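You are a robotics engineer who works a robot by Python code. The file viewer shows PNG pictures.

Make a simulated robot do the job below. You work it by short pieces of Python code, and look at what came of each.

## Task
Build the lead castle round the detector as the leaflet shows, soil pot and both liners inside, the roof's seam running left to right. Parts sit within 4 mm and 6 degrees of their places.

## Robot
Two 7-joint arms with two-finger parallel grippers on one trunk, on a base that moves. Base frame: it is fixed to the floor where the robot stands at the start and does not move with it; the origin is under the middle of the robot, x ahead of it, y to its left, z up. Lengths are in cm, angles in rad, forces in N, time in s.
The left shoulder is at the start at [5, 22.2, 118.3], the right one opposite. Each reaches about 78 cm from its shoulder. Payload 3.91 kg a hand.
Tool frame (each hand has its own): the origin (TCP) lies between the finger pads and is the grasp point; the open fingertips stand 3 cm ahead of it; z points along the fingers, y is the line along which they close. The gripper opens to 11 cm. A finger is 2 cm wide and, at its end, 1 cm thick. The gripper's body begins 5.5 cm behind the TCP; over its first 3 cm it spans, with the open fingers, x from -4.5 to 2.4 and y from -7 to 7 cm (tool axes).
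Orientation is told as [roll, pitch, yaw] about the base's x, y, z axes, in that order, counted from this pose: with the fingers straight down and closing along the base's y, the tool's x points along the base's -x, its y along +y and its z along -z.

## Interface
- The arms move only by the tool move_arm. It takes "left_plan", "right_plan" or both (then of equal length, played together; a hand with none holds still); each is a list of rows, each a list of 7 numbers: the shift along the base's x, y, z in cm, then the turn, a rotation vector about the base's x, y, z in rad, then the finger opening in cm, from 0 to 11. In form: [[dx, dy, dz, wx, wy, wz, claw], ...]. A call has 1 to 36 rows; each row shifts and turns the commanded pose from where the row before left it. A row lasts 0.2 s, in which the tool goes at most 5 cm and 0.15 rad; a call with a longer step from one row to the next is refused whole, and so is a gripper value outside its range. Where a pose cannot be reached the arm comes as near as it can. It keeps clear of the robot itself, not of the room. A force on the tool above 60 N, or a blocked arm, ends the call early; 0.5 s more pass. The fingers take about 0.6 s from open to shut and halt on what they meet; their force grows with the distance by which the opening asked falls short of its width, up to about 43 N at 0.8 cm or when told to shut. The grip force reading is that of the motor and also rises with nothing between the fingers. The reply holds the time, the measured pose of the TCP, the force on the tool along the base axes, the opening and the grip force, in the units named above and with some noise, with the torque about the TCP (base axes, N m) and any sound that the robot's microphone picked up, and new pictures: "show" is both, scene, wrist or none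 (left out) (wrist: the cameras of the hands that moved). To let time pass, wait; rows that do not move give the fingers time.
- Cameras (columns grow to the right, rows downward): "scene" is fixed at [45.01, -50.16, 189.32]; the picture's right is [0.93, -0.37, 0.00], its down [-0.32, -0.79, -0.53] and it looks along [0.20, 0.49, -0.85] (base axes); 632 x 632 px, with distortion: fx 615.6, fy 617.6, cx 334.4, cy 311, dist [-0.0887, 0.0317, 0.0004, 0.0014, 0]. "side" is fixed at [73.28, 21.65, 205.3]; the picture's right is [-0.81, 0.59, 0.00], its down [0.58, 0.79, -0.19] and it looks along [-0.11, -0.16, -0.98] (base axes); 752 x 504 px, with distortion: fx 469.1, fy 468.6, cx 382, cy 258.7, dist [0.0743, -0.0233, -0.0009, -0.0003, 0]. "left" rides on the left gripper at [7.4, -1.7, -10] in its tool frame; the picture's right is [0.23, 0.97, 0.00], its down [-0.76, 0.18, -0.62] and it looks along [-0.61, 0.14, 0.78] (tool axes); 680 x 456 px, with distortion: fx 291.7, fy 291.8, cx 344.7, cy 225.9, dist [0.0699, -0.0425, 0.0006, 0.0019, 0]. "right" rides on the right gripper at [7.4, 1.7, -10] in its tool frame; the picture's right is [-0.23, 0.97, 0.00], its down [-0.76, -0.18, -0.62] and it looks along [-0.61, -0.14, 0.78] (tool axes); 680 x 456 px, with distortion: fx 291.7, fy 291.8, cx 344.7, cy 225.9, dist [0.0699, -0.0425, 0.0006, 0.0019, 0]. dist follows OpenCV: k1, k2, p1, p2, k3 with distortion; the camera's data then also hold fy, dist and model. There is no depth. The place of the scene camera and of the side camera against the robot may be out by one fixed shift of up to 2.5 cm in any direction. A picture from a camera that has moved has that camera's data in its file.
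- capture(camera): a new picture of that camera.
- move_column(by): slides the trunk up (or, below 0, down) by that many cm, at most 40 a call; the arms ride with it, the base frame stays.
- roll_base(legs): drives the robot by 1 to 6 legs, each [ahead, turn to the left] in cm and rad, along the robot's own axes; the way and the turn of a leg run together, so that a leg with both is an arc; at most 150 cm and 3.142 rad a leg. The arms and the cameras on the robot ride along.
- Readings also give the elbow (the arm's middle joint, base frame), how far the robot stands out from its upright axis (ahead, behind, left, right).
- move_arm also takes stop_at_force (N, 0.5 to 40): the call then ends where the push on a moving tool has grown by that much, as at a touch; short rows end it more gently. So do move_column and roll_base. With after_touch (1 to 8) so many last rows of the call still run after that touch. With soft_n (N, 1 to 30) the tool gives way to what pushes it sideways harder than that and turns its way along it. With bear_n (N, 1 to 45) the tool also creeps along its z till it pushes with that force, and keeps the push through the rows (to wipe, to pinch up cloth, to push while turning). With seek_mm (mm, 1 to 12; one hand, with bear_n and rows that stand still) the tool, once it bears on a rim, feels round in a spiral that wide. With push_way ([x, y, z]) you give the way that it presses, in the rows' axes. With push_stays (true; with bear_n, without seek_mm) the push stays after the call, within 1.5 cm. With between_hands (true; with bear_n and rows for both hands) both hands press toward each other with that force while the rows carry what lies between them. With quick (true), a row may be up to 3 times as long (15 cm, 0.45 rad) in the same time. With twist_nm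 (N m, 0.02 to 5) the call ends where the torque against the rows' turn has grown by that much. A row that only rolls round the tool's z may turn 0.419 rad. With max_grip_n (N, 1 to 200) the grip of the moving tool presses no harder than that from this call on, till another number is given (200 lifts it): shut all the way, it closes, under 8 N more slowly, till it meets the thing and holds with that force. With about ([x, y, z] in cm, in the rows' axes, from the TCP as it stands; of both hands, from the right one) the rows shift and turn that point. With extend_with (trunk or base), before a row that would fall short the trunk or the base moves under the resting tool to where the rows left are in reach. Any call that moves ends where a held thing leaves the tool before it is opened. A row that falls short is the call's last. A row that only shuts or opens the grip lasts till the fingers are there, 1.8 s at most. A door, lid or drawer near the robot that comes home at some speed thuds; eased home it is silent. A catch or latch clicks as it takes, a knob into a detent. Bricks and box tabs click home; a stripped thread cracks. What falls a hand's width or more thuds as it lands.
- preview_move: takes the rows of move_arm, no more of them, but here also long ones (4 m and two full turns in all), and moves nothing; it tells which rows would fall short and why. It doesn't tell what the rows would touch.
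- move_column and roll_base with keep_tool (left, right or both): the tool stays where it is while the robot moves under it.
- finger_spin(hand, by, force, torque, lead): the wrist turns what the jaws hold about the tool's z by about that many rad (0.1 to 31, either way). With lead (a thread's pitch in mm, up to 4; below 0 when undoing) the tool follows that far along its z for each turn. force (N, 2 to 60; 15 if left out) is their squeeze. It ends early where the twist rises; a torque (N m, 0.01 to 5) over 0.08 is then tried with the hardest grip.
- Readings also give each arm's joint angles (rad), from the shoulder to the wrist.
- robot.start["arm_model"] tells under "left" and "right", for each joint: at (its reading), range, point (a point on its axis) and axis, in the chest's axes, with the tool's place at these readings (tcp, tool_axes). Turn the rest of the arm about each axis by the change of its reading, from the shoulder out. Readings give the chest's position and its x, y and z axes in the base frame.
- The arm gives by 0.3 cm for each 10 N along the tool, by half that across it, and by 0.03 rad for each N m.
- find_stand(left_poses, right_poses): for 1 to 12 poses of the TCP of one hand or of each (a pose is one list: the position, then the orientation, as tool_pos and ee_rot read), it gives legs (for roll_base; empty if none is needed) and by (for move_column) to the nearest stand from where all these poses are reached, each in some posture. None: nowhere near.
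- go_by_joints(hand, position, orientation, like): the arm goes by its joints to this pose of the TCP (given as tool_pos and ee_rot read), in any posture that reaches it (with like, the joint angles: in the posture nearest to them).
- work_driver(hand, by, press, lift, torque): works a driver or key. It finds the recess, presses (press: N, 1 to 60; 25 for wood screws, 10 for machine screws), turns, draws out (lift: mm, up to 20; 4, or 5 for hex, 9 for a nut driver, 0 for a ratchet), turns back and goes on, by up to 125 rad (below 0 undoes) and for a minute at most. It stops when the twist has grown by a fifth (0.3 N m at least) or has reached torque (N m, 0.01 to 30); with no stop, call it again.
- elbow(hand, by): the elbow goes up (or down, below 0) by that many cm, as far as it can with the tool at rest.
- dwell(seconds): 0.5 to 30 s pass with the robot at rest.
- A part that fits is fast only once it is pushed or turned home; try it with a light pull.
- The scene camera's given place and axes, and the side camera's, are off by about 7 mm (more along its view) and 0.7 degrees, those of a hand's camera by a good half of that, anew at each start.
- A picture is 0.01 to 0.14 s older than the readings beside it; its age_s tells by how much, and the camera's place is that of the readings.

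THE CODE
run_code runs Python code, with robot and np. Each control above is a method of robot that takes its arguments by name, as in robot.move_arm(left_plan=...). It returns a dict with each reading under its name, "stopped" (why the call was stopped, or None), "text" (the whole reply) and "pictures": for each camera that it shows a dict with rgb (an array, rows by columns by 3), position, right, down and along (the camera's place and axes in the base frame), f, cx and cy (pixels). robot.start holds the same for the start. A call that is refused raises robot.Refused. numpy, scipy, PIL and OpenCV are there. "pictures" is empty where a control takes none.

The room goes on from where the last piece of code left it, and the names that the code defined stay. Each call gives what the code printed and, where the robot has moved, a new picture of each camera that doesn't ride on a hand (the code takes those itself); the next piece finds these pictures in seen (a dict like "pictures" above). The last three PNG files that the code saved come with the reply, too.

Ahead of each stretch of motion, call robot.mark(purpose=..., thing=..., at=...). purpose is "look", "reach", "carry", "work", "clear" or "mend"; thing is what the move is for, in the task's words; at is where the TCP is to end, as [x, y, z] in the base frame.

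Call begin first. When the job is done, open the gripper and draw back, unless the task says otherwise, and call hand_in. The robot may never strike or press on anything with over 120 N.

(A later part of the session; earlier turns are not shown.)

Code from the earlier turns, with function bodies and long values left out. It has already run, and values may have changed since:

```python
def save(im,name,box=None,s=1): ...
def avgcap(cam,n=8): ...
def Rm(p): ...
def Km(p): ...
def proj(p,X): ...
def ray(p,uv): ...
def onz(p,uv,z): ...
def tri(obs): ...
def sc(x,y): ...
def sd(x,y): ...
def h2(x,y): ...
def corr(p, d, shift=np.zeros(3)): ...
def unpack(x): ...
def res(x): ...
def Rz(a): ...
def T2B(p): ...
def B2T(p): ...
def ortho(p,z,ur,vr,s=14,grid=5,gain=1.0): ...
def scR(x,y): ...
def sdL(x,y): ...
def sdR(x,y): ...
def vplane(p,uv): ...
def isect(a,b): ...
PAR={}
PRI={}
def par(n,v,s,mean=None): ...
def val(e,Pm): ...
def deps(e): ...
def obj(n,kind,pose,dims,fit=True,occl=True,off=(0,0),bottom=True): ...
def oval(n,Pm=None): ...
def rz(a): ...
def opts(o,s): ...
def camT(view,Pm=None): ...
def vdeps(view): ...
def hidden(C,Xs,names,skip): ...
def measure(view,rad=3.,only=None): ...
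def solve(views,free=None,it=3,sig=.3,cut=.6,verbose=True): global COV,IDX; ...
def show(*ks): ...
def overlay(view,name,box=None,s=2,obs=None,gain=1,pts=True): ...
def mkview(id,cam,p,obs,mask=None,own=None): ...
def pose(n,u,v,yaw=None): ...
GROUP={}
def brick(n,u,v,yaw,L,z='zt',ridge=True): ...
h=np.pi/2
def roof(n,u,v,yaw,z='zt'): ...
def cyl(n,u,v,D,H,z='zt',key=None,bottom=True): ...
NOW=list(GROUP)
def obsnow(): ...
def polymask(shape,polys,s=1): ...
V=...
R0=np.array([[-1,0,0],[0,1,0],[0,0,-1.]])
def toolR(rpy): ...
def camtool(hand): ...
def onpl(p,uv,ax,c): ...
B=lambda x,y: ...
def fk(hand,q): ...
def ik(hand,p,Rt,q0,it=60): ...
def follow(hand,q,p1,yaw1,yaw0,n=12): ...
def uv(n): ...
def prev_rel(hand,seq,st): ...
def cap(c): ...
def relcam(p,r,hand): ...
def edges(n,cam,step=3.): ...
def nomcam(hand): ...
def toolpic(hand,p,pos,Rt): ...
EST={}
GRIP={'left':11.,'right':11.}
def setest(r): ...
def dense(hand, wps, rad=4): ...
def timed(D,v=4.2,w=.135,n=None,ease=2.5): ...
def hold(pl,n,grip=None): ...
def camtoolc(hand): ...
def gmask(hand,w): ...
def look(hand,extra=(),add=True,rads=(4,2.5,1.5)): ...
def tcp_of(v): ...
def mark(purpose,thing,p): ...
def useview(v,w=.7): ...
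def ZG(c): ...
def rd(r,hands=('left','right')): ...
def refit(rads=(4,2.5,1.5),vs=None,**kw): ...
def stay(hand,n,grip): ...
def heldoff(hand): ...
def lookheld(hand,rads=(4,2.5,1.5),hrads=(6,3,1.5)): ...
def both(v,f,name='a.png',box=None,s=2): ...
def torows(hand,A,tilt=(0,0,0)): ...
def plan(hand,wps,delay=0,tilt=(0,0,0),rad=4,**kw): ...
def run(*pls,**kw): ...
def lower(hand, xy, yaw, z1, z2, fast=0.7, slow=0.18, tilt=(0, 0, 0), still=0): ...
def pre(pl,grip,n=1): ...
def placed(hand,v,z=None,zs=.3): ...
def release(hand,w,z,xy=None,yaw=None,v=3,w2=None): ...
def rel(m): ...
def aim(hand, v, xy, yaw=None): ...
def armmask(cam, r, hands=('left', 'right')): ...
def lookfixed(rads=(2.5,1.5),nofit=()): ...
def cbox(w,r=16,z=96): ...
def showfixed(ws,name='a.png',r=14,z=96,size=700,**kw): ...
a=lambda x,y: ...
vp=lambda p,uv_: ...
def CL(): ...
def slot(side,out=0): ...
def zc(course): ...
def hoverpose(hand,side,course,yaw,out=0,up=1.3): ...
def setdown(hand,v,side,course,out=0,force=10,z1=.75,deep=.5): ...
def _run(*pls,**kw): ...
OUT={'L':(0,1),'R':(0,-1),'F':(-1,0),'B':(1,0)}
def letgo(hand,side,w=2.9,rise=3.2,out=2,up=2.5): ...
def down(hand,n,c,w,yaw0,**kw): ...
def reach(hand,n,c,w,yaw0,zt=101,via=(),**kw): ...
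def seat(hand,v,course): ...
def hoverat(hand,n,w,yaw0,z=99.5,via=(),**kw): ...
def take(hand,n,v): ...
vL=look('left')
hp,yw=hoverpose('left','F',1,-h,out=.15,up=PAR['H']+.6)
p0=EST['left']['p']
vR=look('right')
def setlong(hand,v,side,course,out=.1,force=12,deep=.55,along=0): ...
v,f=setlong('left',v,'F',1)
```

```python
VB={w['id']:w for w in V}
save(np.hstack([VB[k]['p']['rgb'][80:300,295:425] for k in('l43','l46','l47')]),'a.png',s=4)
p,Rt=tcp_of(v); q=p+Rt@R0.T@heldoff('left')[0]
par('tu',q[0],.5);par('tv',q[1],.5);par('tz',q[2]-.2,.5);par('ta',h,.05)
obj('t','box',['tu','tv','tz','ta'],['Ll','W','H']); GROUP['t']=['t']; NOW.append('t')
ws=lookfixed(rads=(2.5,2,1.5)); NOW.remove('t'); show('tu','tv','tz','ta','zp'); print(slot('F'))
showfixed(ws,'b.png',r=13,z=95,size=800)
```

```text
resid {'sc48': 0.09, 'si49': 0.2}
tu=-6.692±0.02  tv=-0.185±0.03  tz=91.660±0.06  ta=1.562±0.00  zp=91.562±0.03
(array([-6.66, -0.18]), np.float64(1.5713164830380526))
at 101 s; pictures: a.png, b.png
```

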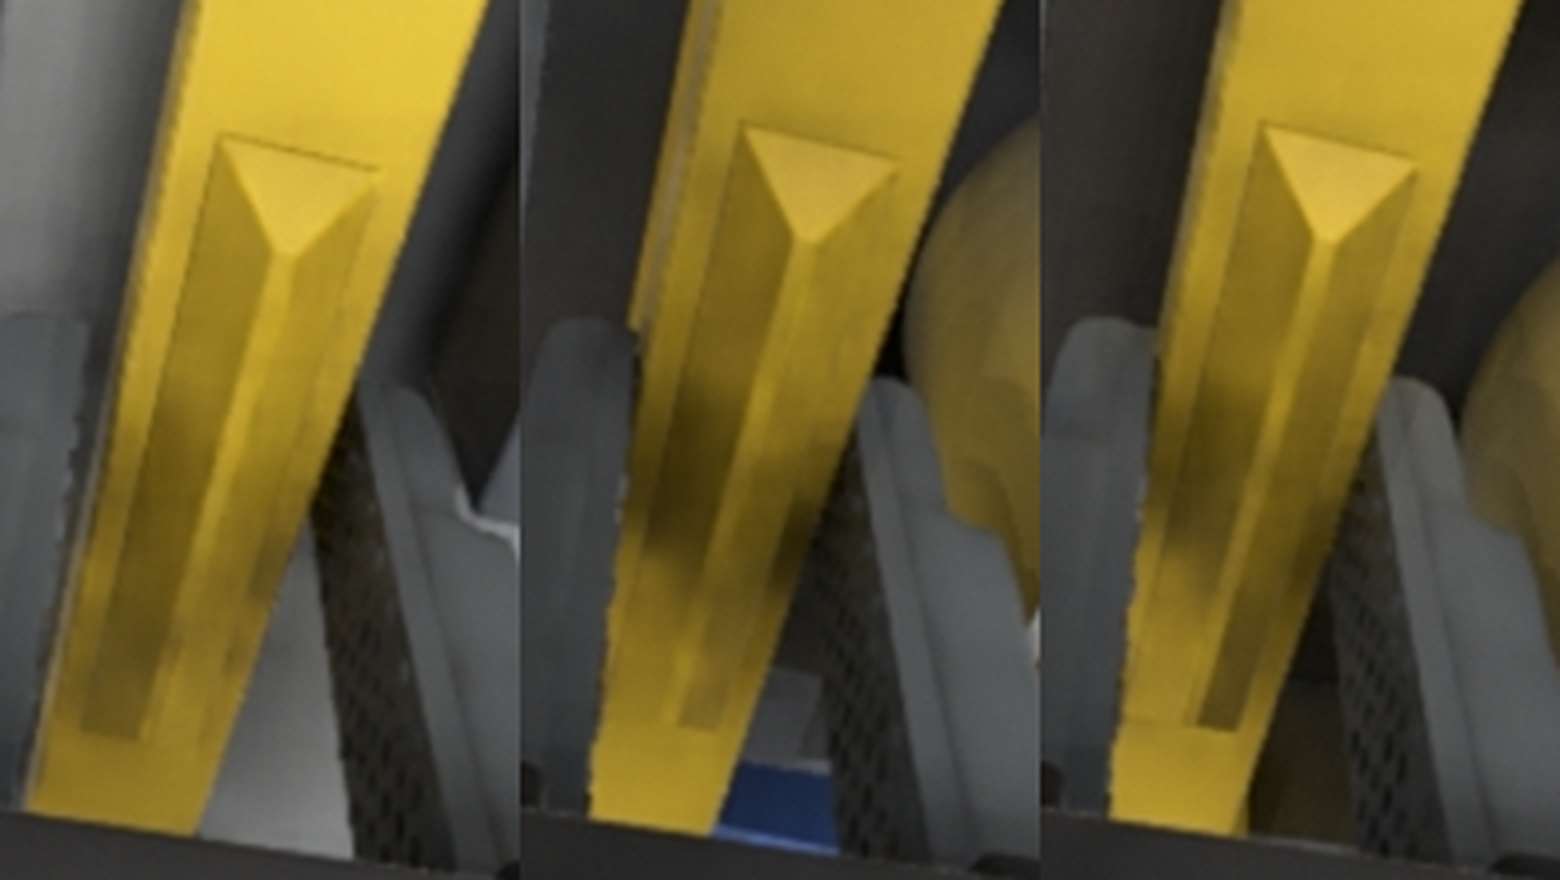

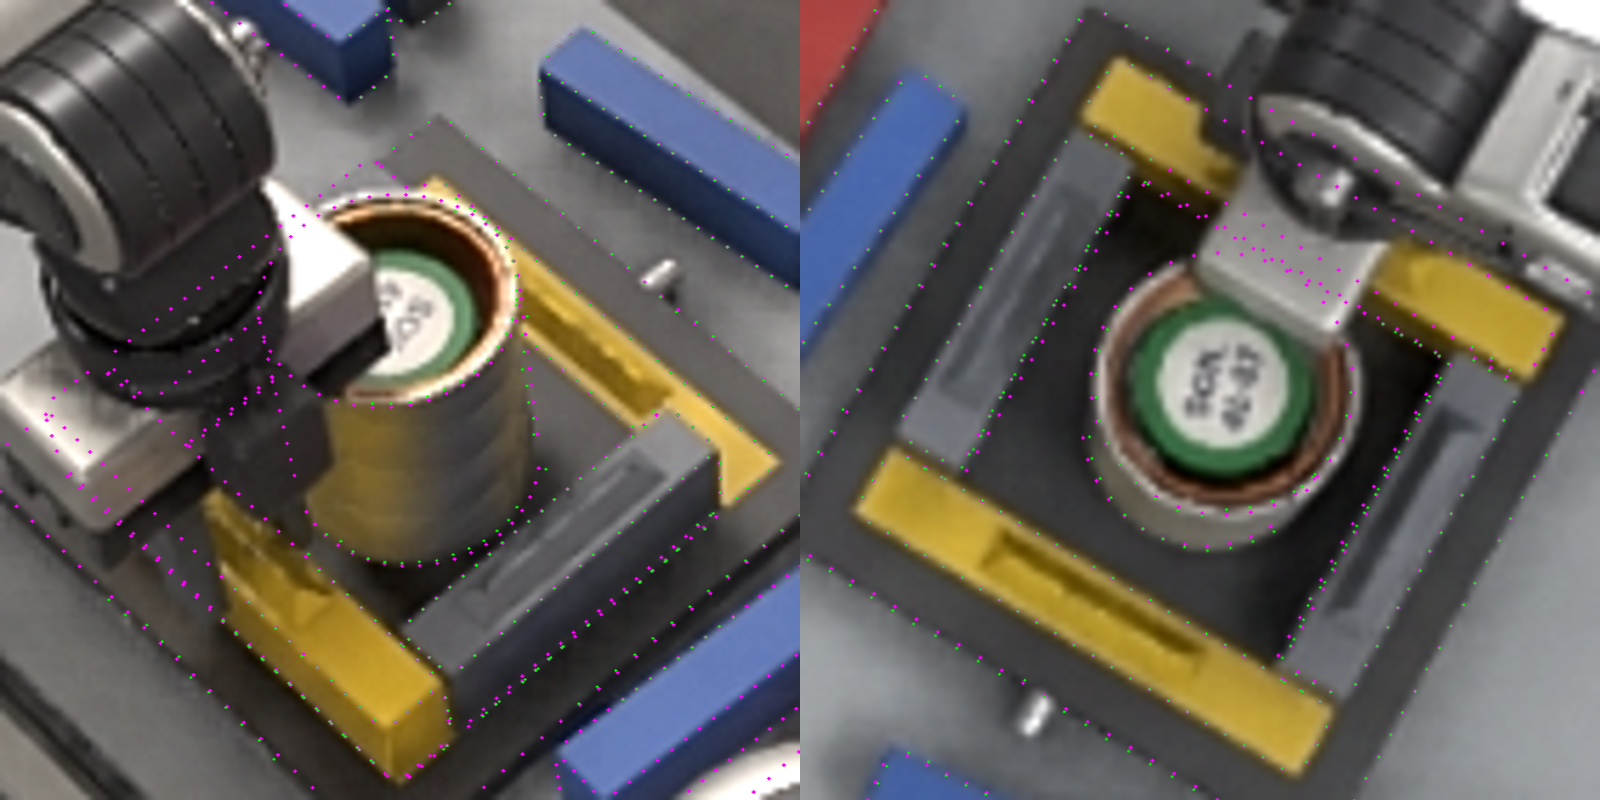

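```python
V=[w for w in V if w not in ws] if False else [w for w in V if w['id'] not in[x['id'] for x in ws]]
seat('left',v,1); PRI['pY1z']=(PAR['zp']+.08,.08); PAR['pY1z']=PAR['zp']+.08
mark('clear','long yellow brick',EST['left']['p']+[-2,0,5.7])
r=run(letgo('left','F'),down('right','Y4',1.4,3.6,-h))
vL=look('left'); vR=look('right'); refit(vs=[vL,vR]); rel('pG3'); rel('pG4'); rel('pY1'); useview(vL); useview(vR)
take('right','Y4',vR); overlay(vL,'a.png',s=1.3); overlay(vR,'b.png',s=1.0)
```

```text
102.9 l [ -8.82  -0.12 101.83] rpy [-0.001, -0.002, -1.573] F [ 0.2 -0.2  0.9] T [-0.01  0.02  0.01] w 2.9 0.0 el [ -9.  29. 118.] q [1.5, 0.1, -1.4, 1.8, 1.6, -1.7, 0.1] cz 118.46
102.9 r [ 14.82 -24.3   94.3 ] rpy [-0.007, -0.002, -1.775] F [-0.1 -0.4 -0.1] T [-0.01 -0.02 -0.01] w 3.63 0.0 el [-13. -32. 118.] q [1.5, 0.6, -1.7, 0.9, -1.5, 1.4, -1.0] cz 118.46
resid {'l50': 0.23, 'r51': 0.36}
pG3 du 0.03 dv 7.25 z-zp 0.09 a 0.003
pG4 du 0.01 dv -7.21 z-zp 0.07 a 3.146
pY1 du -7.32 dv 0.11 z-zp 0.18 a -1.574
in hand [-0.09 -0.05 -4.13] 0.003
at 103 s; pictures: scene, side, a.png, b.png
```

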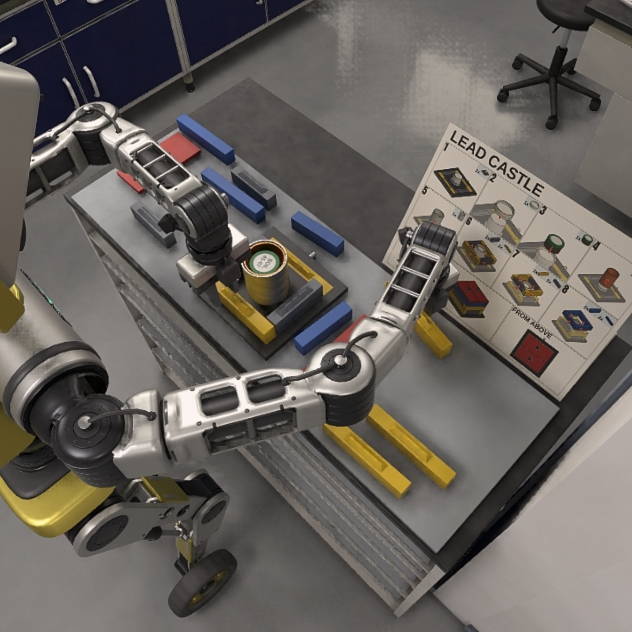

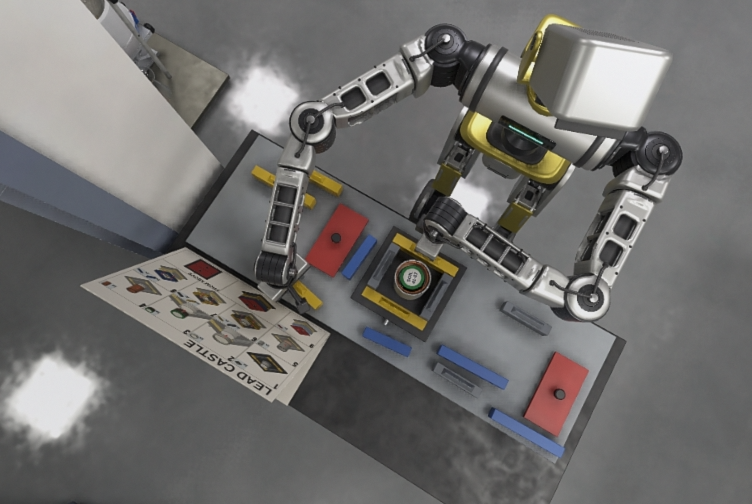

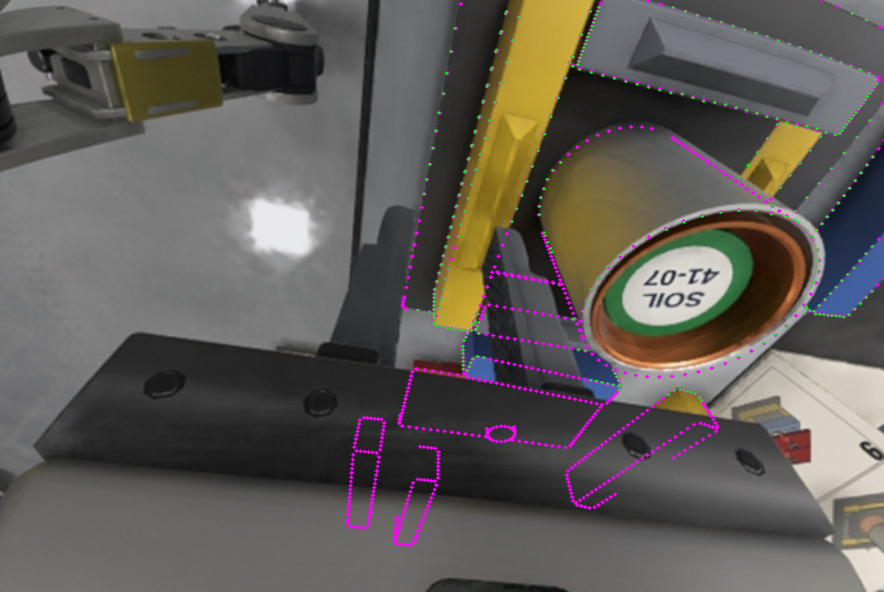

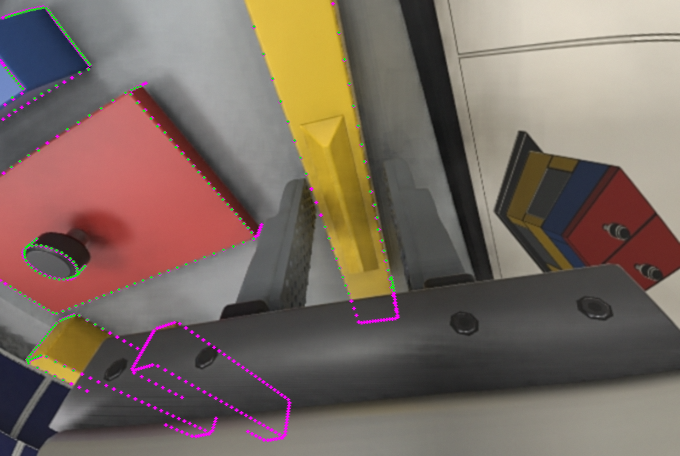

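```python
PRI['hY4u']=(PAR['hY4u'],.02); vpre=vR
r=run(stay('right',2,0),max_grip_n=200)
hp,yw=hoverpose('right','B',1,-h,out=.2,up=PAR['H']+1.0); mark('carry','long yellow brick, first course back',hp-[0,0,4.3]); p0=EST['right']['p']
r=run(plan('right',[(*p0[:2],102,EST['right']['yaw'],0,3),(hp[0]+2,hp[1]-1.5,102,yw,0,3),(*hp[:2],101.4,yw,0,1),(*hp,yw,0)],v=3,ease=5),
      hoverat('left','G1',3.6,-h,via=[(-8.5,10,103,-h,3.6)]))
print('aimed',hp); vL=look('left'); refit(vs=[vL]); useview(vL); v,f=lookheld('right'); print('slot',slot('B')); both(v,f,s=1.3)
save(np.hstack([w['p']['rgb'][90:310,270:400] for w in(vpre,v)]),'b.png',s=3)
VB={w['id']:w for w in V}
save(np.hstack([np.rot90(np.clip(VB[k]['p']['rgb'][40:340,440:680]*1.5,0,255)) for k in('r45','r51')]),'c.png',s=2.7)
```

```text
103.7 r [ 14.78 -24.27  94.29] rpy [-0.007, -0.001, -1.775] F [-1.5  0.6 -0.1] T [-0.04 -0.02  0.  ] w 2.41 43.7 el [-13. -32. 118.] q [1.5, 0.6, -1.7, 0.9, -1.5, 1.4, -1.0] cz 118.46
108.2 r [  8.21  -0.26 100.23] rpy [-0.008, -0.001, -1.566] F [ -0.3  -0.3 -16.2] T [ 0.01  0.01 -0.01] w 2.41 43.2 el [ -9. -23. 120.] q [1.6, 0.3, -1.7, 1.3, -1.5, 1.5, -0.6] cz 118.78
108.2 l [-5.88 27.74 99.6 ] rpy [-0.002, -0.002, -1.582] F [0.3 0.1 0.8] T [0.02 0.   0.03] w 3.62 0.1 el [-22.  52. 117.] q [1.4, 1.0, -1.4, 2.1, 1.5, -1.6, -0.5] cz 118.78
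aimed [  8.04  -0.26 100.08]
resid {'l52': 0.29}
hY4u=-0.089±0.02  hY4v=-0.005±0.01  hY4z=295.874±0.01  hY4a=0.000±0.00
resid {'r53': 0.34}
tcp [  8.28  -0.22 100.21] thing at [ 8.24 -0.13 96.08] yaw -1.565 res 0.11
slot (array([ 7.84, -0.17]), np.float64(1.5712330449174434))
at 108 s; pictures: scene, side, a.png, b.png, c.png
```

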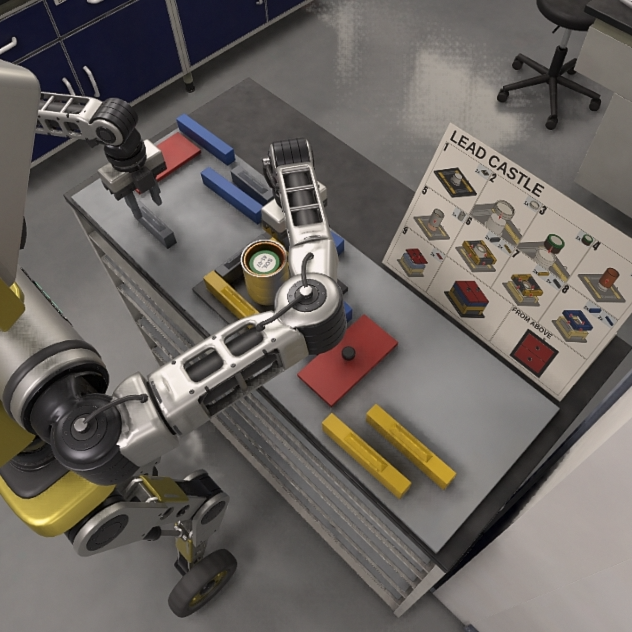

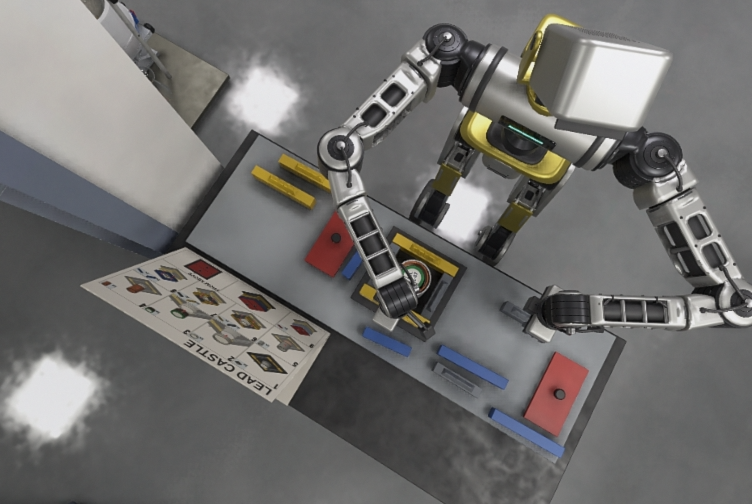

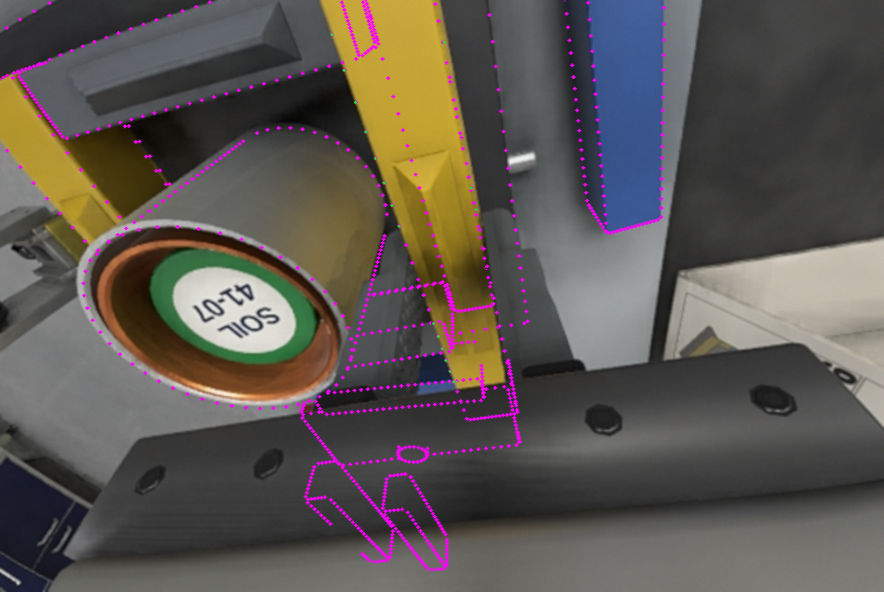

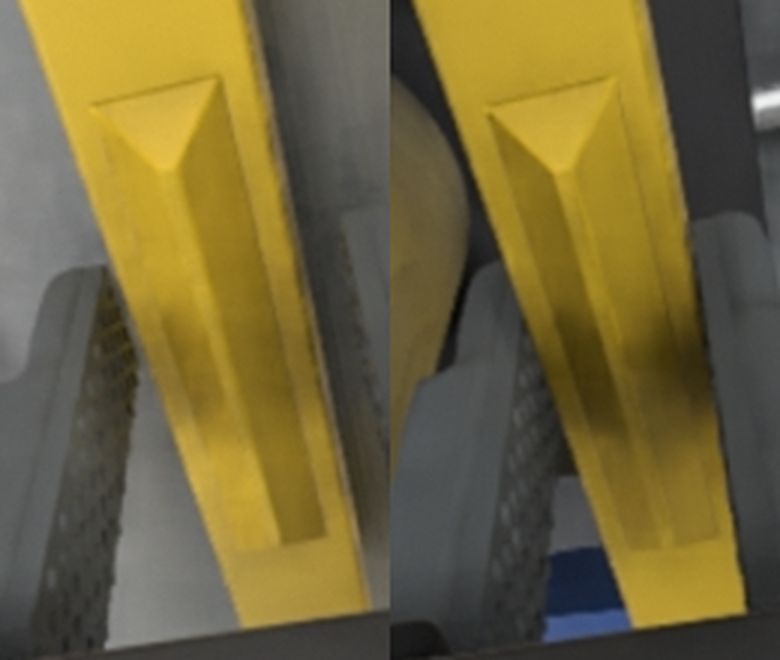

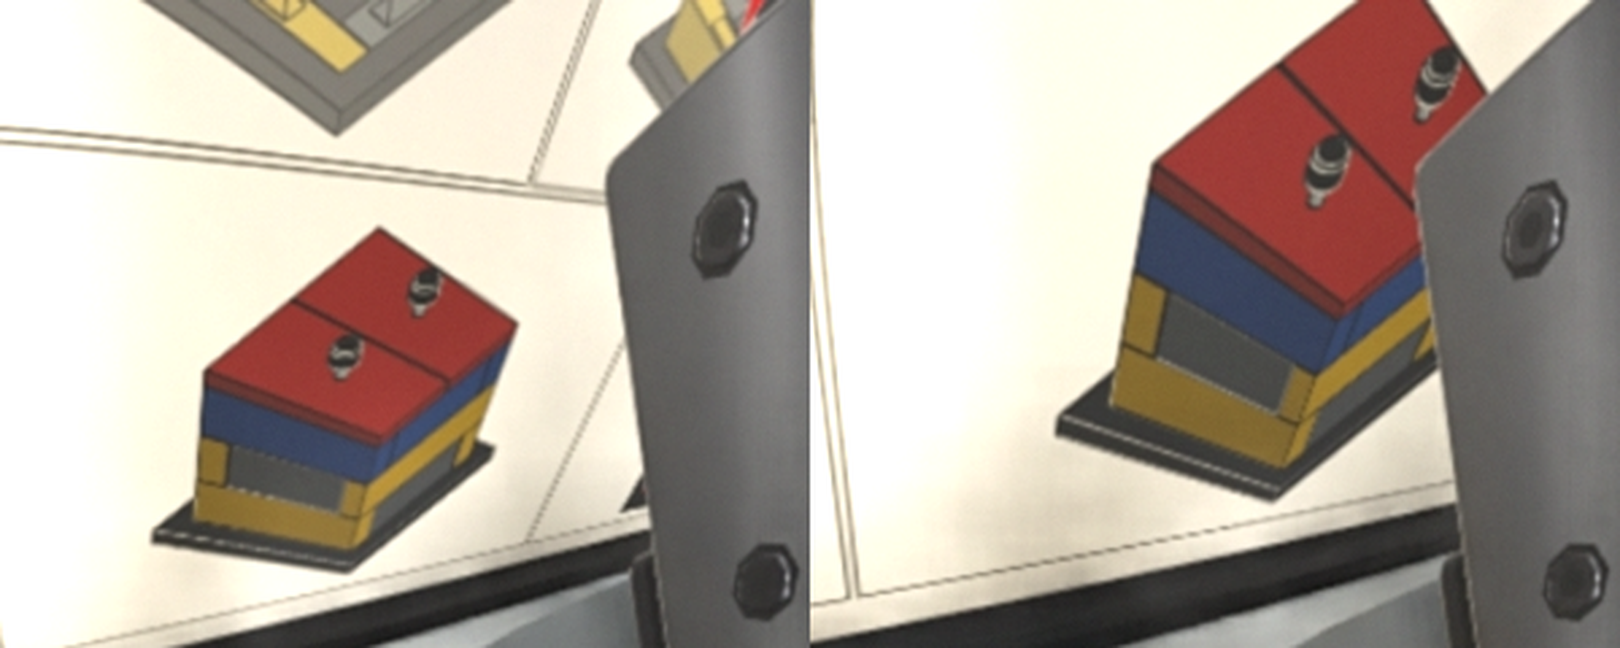

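```python
v,f=setlong('right',v,'B',1); both(v,f,s=1.3)
```

```text
corr [-0.4  -0.05] -0.006
112.3 r [ 7.82 -0.17 95.83] rpy [-0.003, -0.001, -1.575] F [ -1.2   0.6 -12.5] T [ 0.02 -0.02  0.01] w 2.41 43.0 el [ -9. -23. 118.] q [1.6, 0.3, -1.7, 1.3, -1.5, 1.4, -0.6] cz 118.77
STOPPED stopped in row 17 (right hand): the force on the tool changed by as much as was asked; the commanded pose now lies on the row's line, as far along as the tool got
hY4u=-0.089±0.02  hY4v=-0.006±0.01  hY4z=295.876±0.01  hY4a=-0.000±0.00
resid {'r54': 0.3}
tcp [ 7.85 -0.29 95.79] thing at [ 7.82 -0.2  91.67] yaw -1.575 res 0.26
  off slot [-0.02 -0.03] height over seat 0.10
at 112 s; pictures: scene, side, a.png
```

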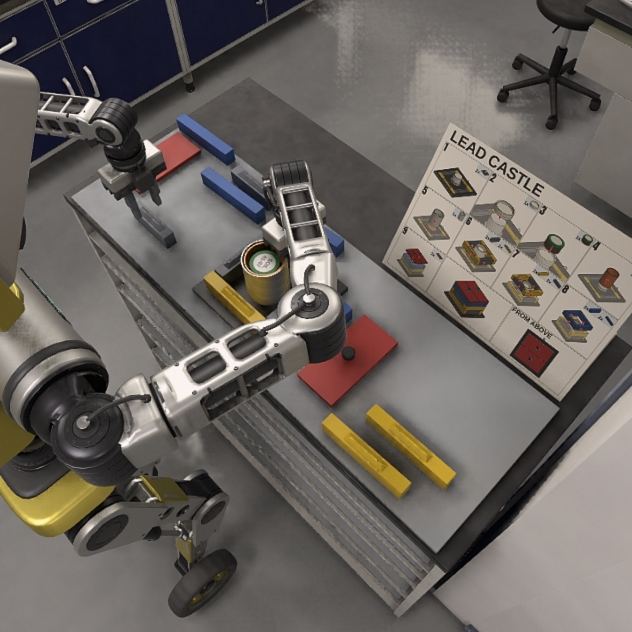

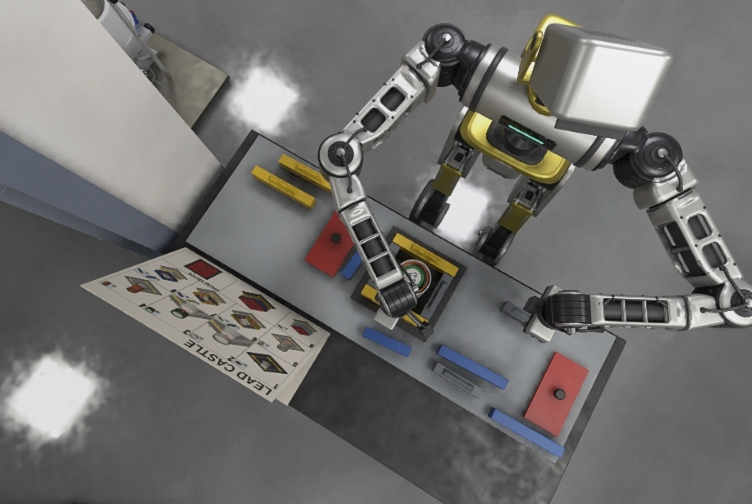

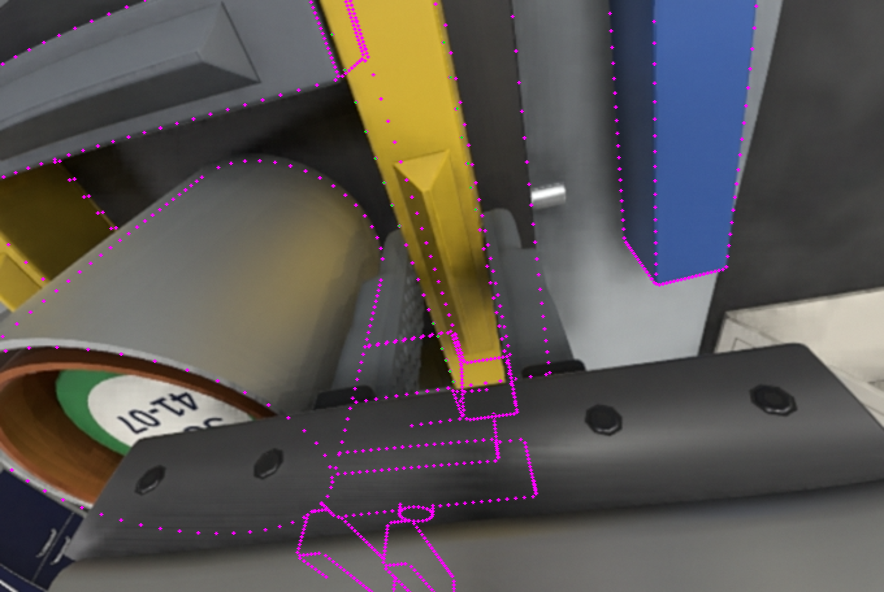

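```python
def zc(course): return PAR['zp']+.06+(course-1)*PAR['H']
seat('right',v,1); GROUP['P']=['P']
mark('clear','long yellow brick',EST['right']['p']+[2,0,5.7])
r=run(letgo('right','B'),down('left','G1',1.1,3.6,-h))
vL=look('left'); vR=look('right'); refit(vs=[vL,vR]); useview(vL); useview(vR)
take('left','G1',vL); vpre=vL
r=run(stay('left',2,0),max_grip_n=200)
hp,yw=hoverpose('left','F',2,-h,out=.2,up=1.5); mark('carry','short grey brick, second course front',hp-[0,0,1.5]); p0=EST['left']['p']
r=run(plan('left',[(*p0[:2],102.5,EST['left']['yaw'],0,3),(hp[0]-2,hp[1]+1.5,102.5,yw,0,3),(*hp[:2],101.6,yw,0,1),(*hp,yw,0)],v=3.2,ease=4),
      hoverat('right','Y3',3.6,-h,via=[(10.5,-12,103,-h,3.6)]))
print('aimed',hp); vR=look('right'); refit(vs=[vR]); useview(vR); v,f=lookheld('left'); print('slot',slot('F')); both(v,f,s=1.3)
for n in('pG3','pG4','pY1','pY4','psn'): rel(n)
```

```text
115.5 r [  9.83  -0.21 101.29] rpy [-0.007, 0.0, -1.575] F [-0.2  0.8 -0.3] T [-0.04  0.02  0.01] w 2.89 0.0 el [ -9. -22. 121.] q [1.6, 0.2, -1.6, 1.2, -1.5, 1.6, -0.6] cz 118.75
115.5 l [-5.92 28.05 94.04] rpy [-0.002, -0.002, -1.582] F [ 0.2 -0.5 -0.2] T [-0.02  0.02  0.02] w 3.62 0.0 el [-22.  52. 114.] q [1.3, 1.0, -1.5, 2.1, 1.4, -1.5, -0.5] cz 118.75
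resid {'l55': 0.29, 'r56': 0.32}
in hand [ 0.05 -0.04 -3.87] 0.006
116.2 l [-5.96 28.05 94.05] rpy [-0.004, -0.002, -1.573] F [-2.1 -0.1  0. ] T [-0.01  0.02 -0.03] w 2.4 42.7 el [-22.  52. 114.] q [1.3, 1.0, -1.5, 2.1, 1.4, -1.5, -0.5] cz 118.75
120.0 l [ -6.79   0.05 100.47] rpy [-0.004, 0.0, -1.573] F [  0.1  -0.8 -10.6] T [-0.02  0.01  0.01] w 2.4 43.0 el [ -9.  29. 117.] q [1.5, 0.1, -1.5, 1.7, 1.5, -1.7, -0.0] cz 118.76
120.0 r [ -4.23 -39.35  99.39] rpy [-0.007, -0.002, -1.554] F [-0.4  1.1  0.8] T [-0.04  0.02  0.02] w 3.63 0.1 el [-32. -46. 119.] q [1.7, 1.4, -1.7, 1.7, -1.6, 1.5, -1.3] cz 118.76
aimed [ -6.86  -0.13 100.38]
resid {'r57': 0.32}
hG1u=0.039±0.01  hG1v=0.003±0.01  hG1z=296.133±0.01  hG1a=-0.001±0.00
resid {'l58': 0.28}
tcp [ -6.67  -0.11 100.44] thing at [-6.67 -0.15 96.57] yaw -1.576 res 0.37
slot (array([-6.66, -0.18]), np.float64(1.5712987997479901))
pG3 du 0.04 dv 7.26 z-zp 0.09 a 0.003
pG4 du 0.01 dv -7.21 z-zp 0.07 a 3.146
pY1 du -7.30 dv 0.08 z-zp 0.10 a -1.575
pY4 du 7.26 dv -0.02 z-zp 0.09 a -1.571
psn du 0.03 dv 0.06 z-zp 0.08 a -1.571
at 120 s; pictures: scene, side, a.png
```

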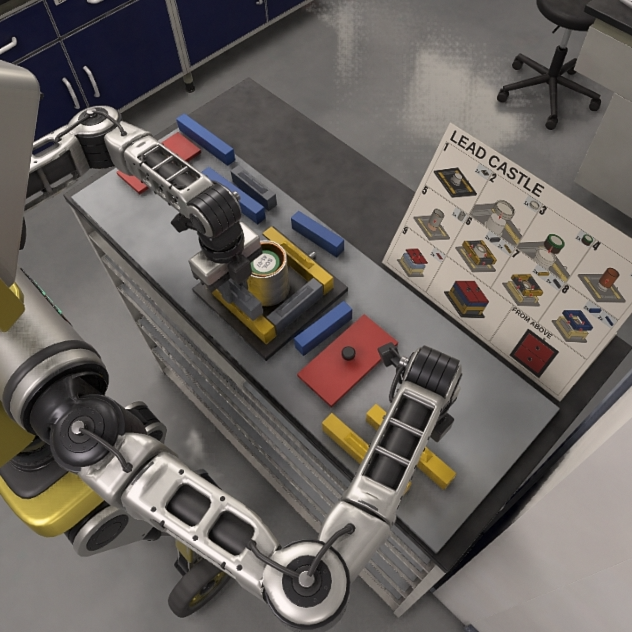

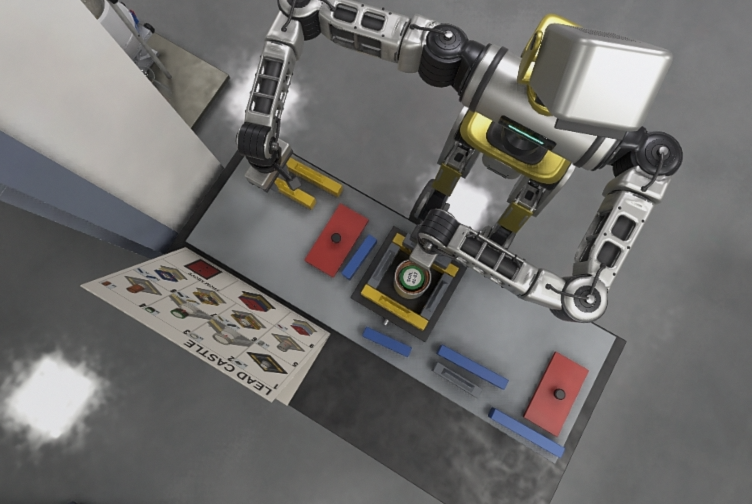

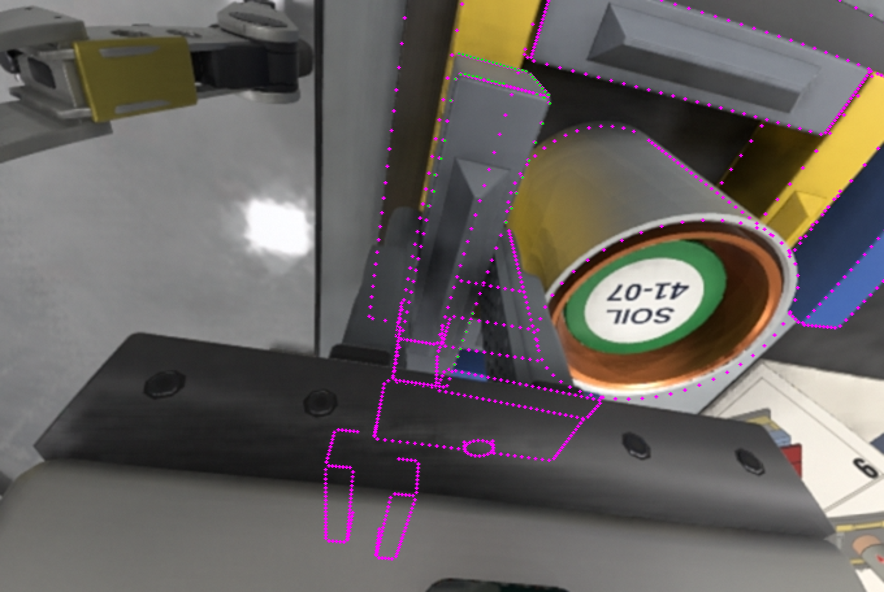

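```python
v,f=setdown('left',v,'F',2,out=.03); both(v,f,s=1.0)
```

```text
corr [-0.02 -0.03] 0.006
122.5 l [-6.8  -0.09 99.05] rpy [-0.002, 0.0, -1.573] F [ 1.2  2.  -8.5] T [ 0.04 -0.03 -0.01] w 2.4 42.8 el [ -9.  29. 116.] q [1.5, 0.1, -1.5, 1.7, 1.5, -1.7, -0.0] cz 118.75
STOPPED stopped in row 10 (left hand): the force on the tool changed by as much as was asked; the commanded pose now lies on the row's line, as far along as the tool got
hG1u=0.041±0.01  hG1v=0.009±0.01  hG1z=296.133±0.01  hG1a=-0.001±0.00
resid {'l59': 0.56}
tcp [-6.87 -0.2  99.02] thing at [-6.85 -0.23 95.16] yaw -1.572 res 0.36
  off slot [-0.19 -0.05] height over seat 0.13
at 123 s; pictures: scene, side, a.png
```

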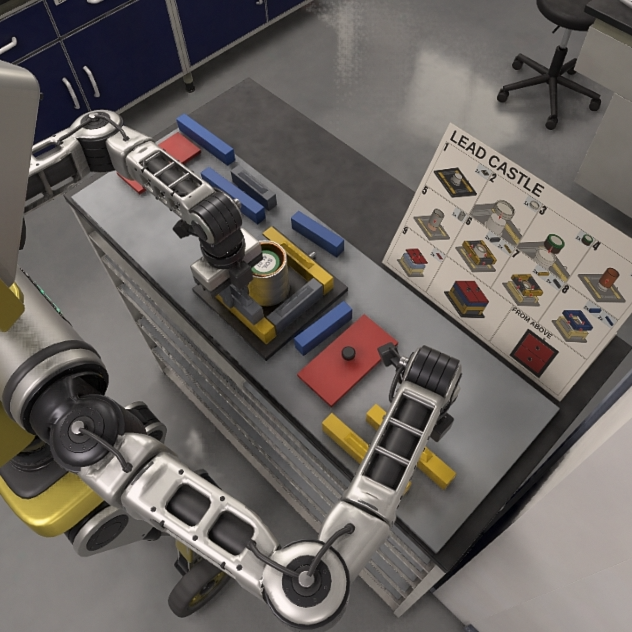

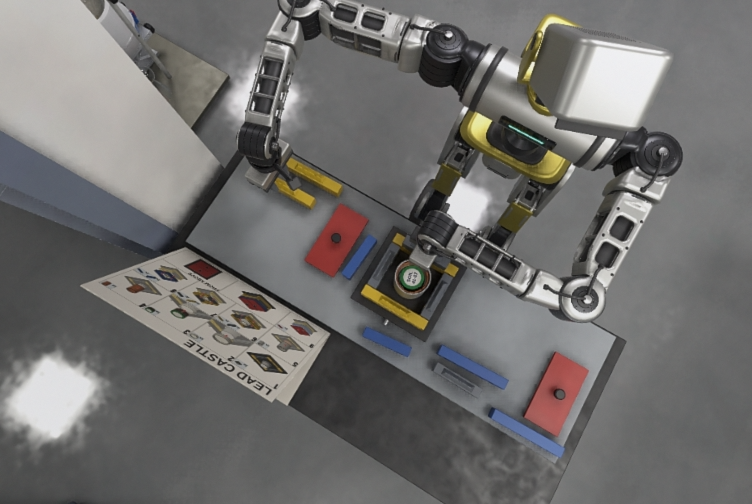

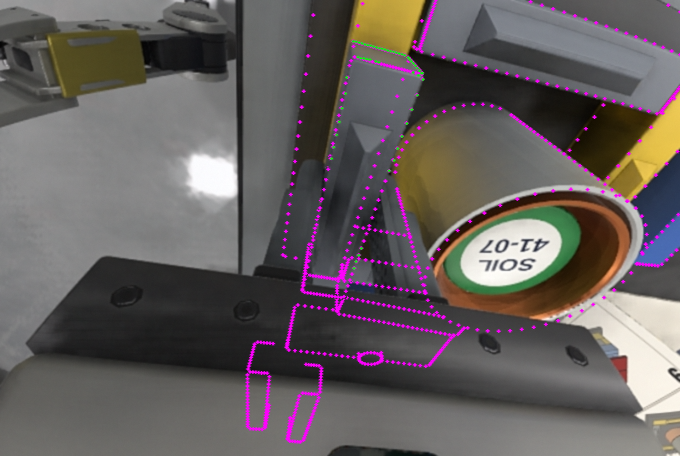

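```python
seat('left',v,2); PRI['pG1z']=(zc(2),.15)
mark('clear','short grey brick',EST['left']['p']+[-2,0,5.7])
r=run(letgo('left','F'))
vL=look('left'); refit(vs=[vL]); useview(vL); rel('pG1'); rel('pY1'); overlay(vL,'a.png',s=1.3)
mark('reach','short grey brick',[*uv('G2'),ZG(1.1)])
r=run(hoverat('left','G2',3.2,-h,z=98.5,via=[(-2,11,105,-h,3.2,6)]))
vL=look('left'); refit(vs=[vL]); useview(vL); show('G2u','G2v','G2a'); print(tcp_of(vL)[0])
r=run(down('left','G2',1.1,3.2,-h))
vL=look('left'); refit(vs=[vL]); useview(vL); take('left','G2',vL); overlay(vL,'b.png',s=1)
```

```text
124.7 l [ -8.83  -0.18 104.79] rpy [-0.002, 0.0, -1.572] F [ 0.4 -0.5  0.3] T [-0.02 -0.03 -0.03] w 2.9 0.1 el [ -9.  28. 118.] q [1.6, 0.1, -1.4, 1.7, 1.6, -1.7, 0.1] cz 118.7
resid {'l60': 0.23}
pG1 du -7.31 dv 0.03 z-zp 3.60 a -1.577
pY1 du -7.30 dv 0.08 z-zp 0.10 a -1.576
127.7 l [14.9  20.64 98.41] rpy [0.002, 0.0, -1.57] F [ 0.1 -0.2 -0.1] T [ 0.02 -0.03  0.01] w 3.1 0.1 el [-10.  36. 116.] q [1.5, 0.3, -1.4, 1.0, 1.4, -1.6, -1.0] cz 119.2
resid {'l61': 0.31}
G2u=14.815±0.02  G2v=20.658±0.02  G2a=1.566±0.00
[14.86 20.66 98.44]
129.2 l [14.6  20.63 94.14] rpy [0.003, 0.001, -1.578] F [-0.3 -0.6  0. ] T [-0.01  0.02 -0.01] w 3.1 0.0 el [-10.  35. 115.] q [1.4, 0.3, -1.5, 0.9, 1.4, -1.5, -1.0] cz 119.19
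resid {'l62': 0.42}
in hand [-0.04  0.12 -3.91] 0.0
at 129 s; pictures: scene, side, a.png, b.png
```

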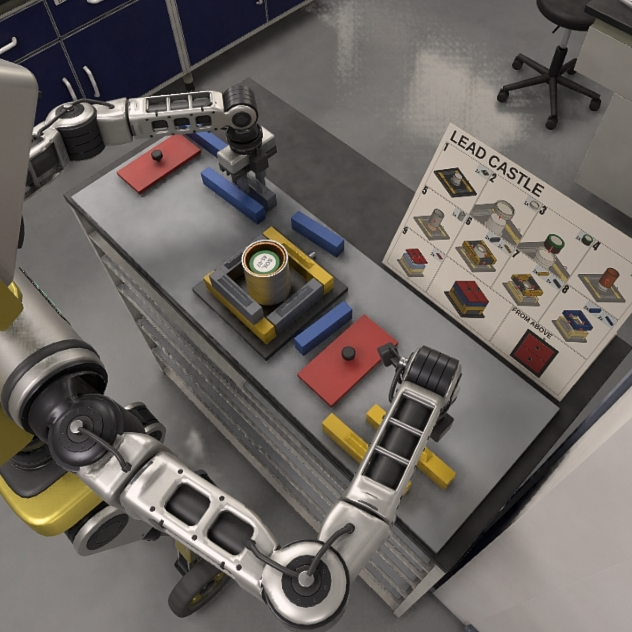

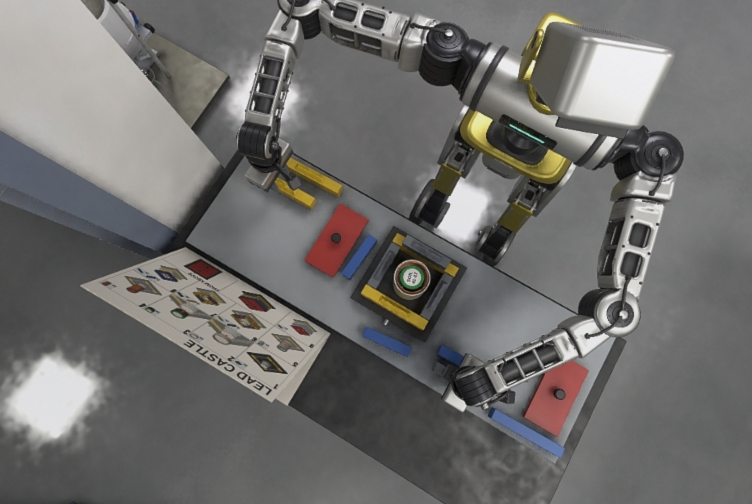

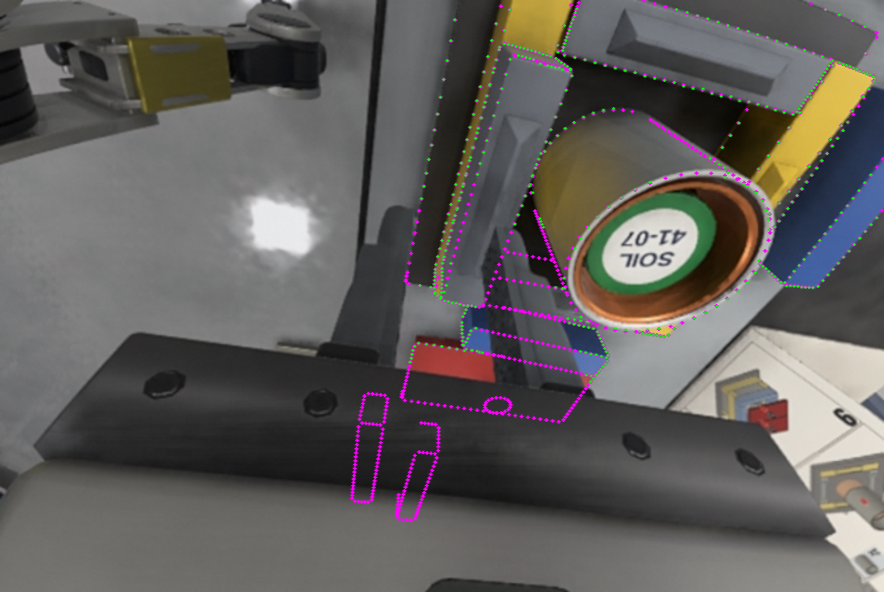

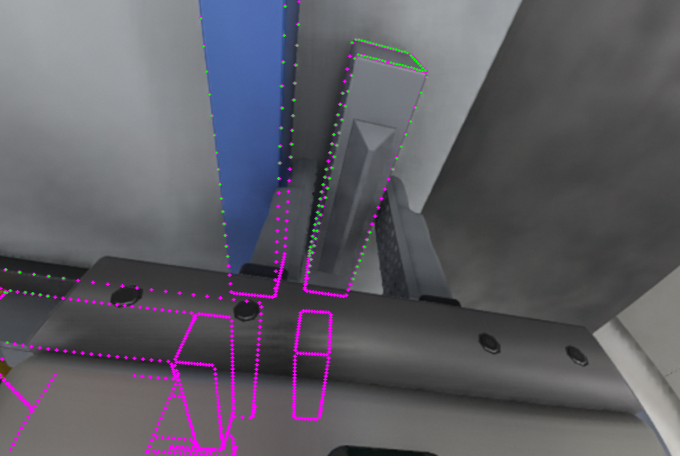

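```python
ws=lookfixed()
for n in('pG3','pG4','pY1','pY4','pG1','psn'): rel(n)
r=run(stay('left',2,0),max_grip_n=200)
hp,yw=hoverpose('left','B',2,-h,out=.2,up=1.5); mark('carry','short grey brick, second course back',hp-[0,0,1.5]); p0=EST['left']['p']
r=run(plan('left',[(*p0[:2],102.5,EST['left']['yaw'],0,3),(hp[0]+2,hp[1]+1.5,102.5,yw,0,3),(*hp[:2],101.6,yw,0,1),(*hp,yw,0)],v=3.2,ease=4))
print('aimed',hp); v,f=lookheld('left'); print('slot',slot('B')); both(v,f,s=1.3)
```

```text
resid {'sc63': 0.11, 'si64': 0.2}
pG3 du 0.04 dv 7.25 z-zp 0.09 a 0.003
pG4 du 0.01 dv -7.21 z-zp 0.08 a 3.147
pY1 du -7.30 dv 0.06 z-zp 0.09 a -1.575
pY4 du 7.26 dv -0.03 z-zp 0.07 a -1.570
pG1 du -7.30 dv 0.00 z-zp 3.57 a -1.577
psn du 0.04 dv 0.06 z-zp 0.08 a -1.571
130.0 l [14.8  20.67 94.15] rpy [0.001, 0.001, -1.578] F [ 1.9 -1.4 -0.8] T [ 0.    0.03 -0.02] w 2.41 43.2 el [-10.  35. 115.] q [1.4, 0.3, -1.5, 0.9, 1.4, -1.5, -1.0] cz 119.19
133.4 l [  8.13  -0.3  100.31] rpy [0.0, 0.0, -1.569] F [ -0.4   0.4 -11. ] T [-0.02  0.01 -0.02] w 2.41 43.2 el [ -9.  23. 117.] q [1.5, -0.1, -1.4, 0.9, 1.5, -1.6, -0.6] cz 118.63
aimed [  8.04  -0.22 100.43]
hG2u=-0.061±0.01  hG2v=-0.014±0.01  hG2z=296.088±0.01  hG2a=-0.002±0.00
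resid {'l65': 0.44}
tcp [  8.11  -0.33 100.31] thing at [ 8.1  -0.26 96.4 ] yaw -1.571 res 0.49
slot (array([ 7.84, -0.17]), np.float64(1.5712057328967455))
at 133 s; pictures: scene, side, a.png
```

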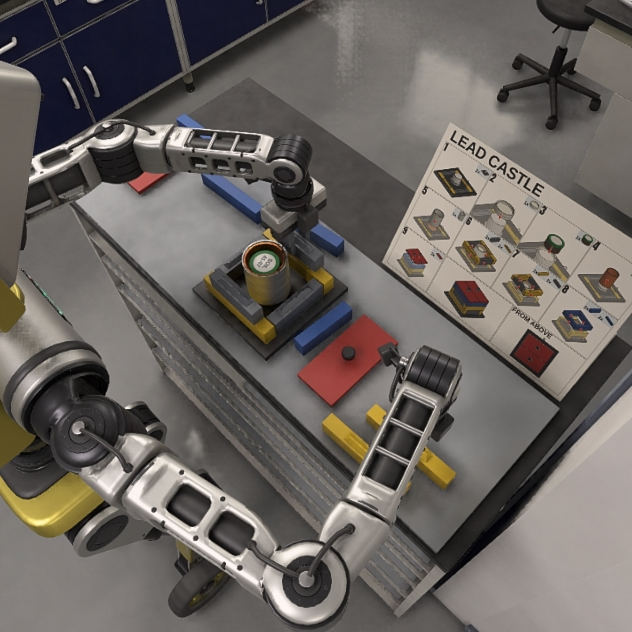

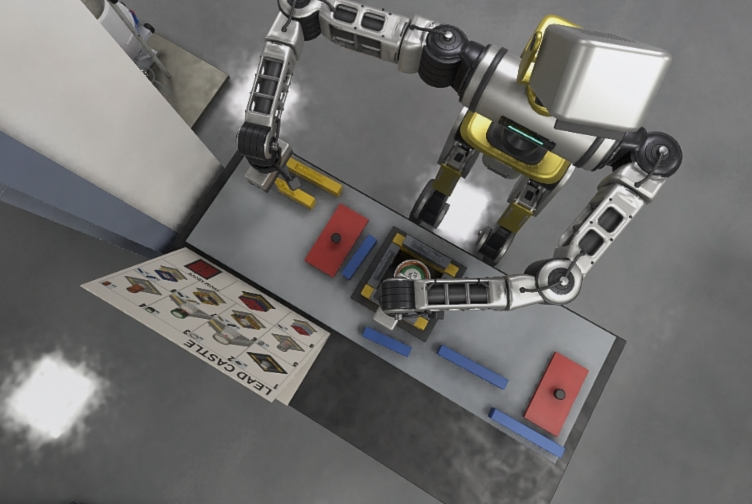

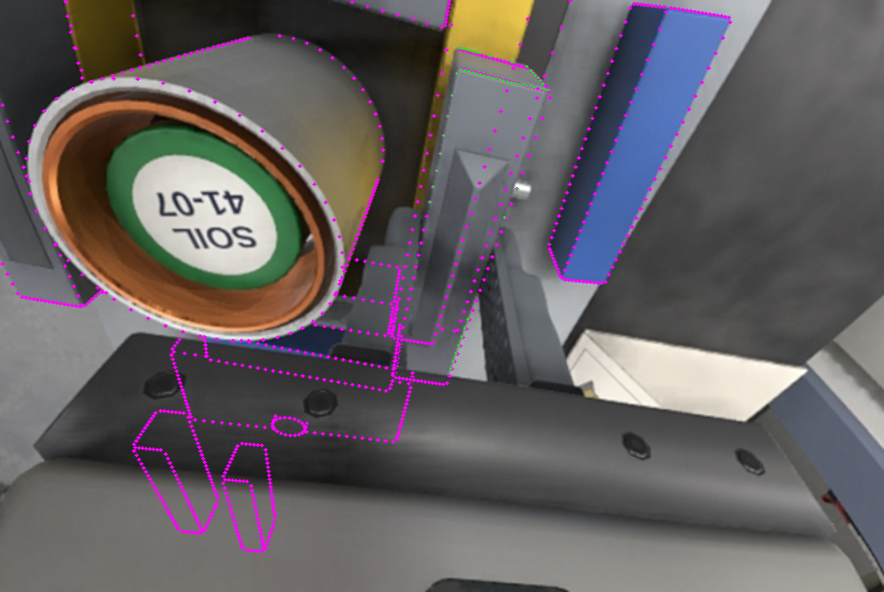

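```python
def zc(course): return PAR['zp']+.07+(course-1)*3.47
v,f=setdown('left',v,'B',2,out=.02); both(v,f,s=1.0)
```

```text
corr [-0.24  0.09] 0.0
135.5 l [ 7.78 -0.25 99.31] rpy [0.0, -0.002, -1.571] F [-1.  -1.1 -7.7] T [-0.02 -0.03 -0.04] w 2.41 43.1 el [ -9.  23. 117.] q [1.5, -0.1, -1.4, 0.9, 1.4, -1.6, -0.6] cz 118.62
STOPPED stopped in row 8 (left hand): the force on the tool changed by as much as was asked; the commanded pose now lies on the row's line, as far along as the tool got
hG2u=-0.050±0.01  hG2v=-0.004±0.01  hG2z=296.093±0.01  hG2a=-0.000±0.00
resid {'l66': 0.33}
tcp [ 7.77 -0.26 99.4 ] thing at [ 7.78 -0.21 95.49] yaw -1.569 res 0.13
  off slot [-0.06 -0.04] height over seat 0.39
at 136 s; pictures: scene, side, a.png
```

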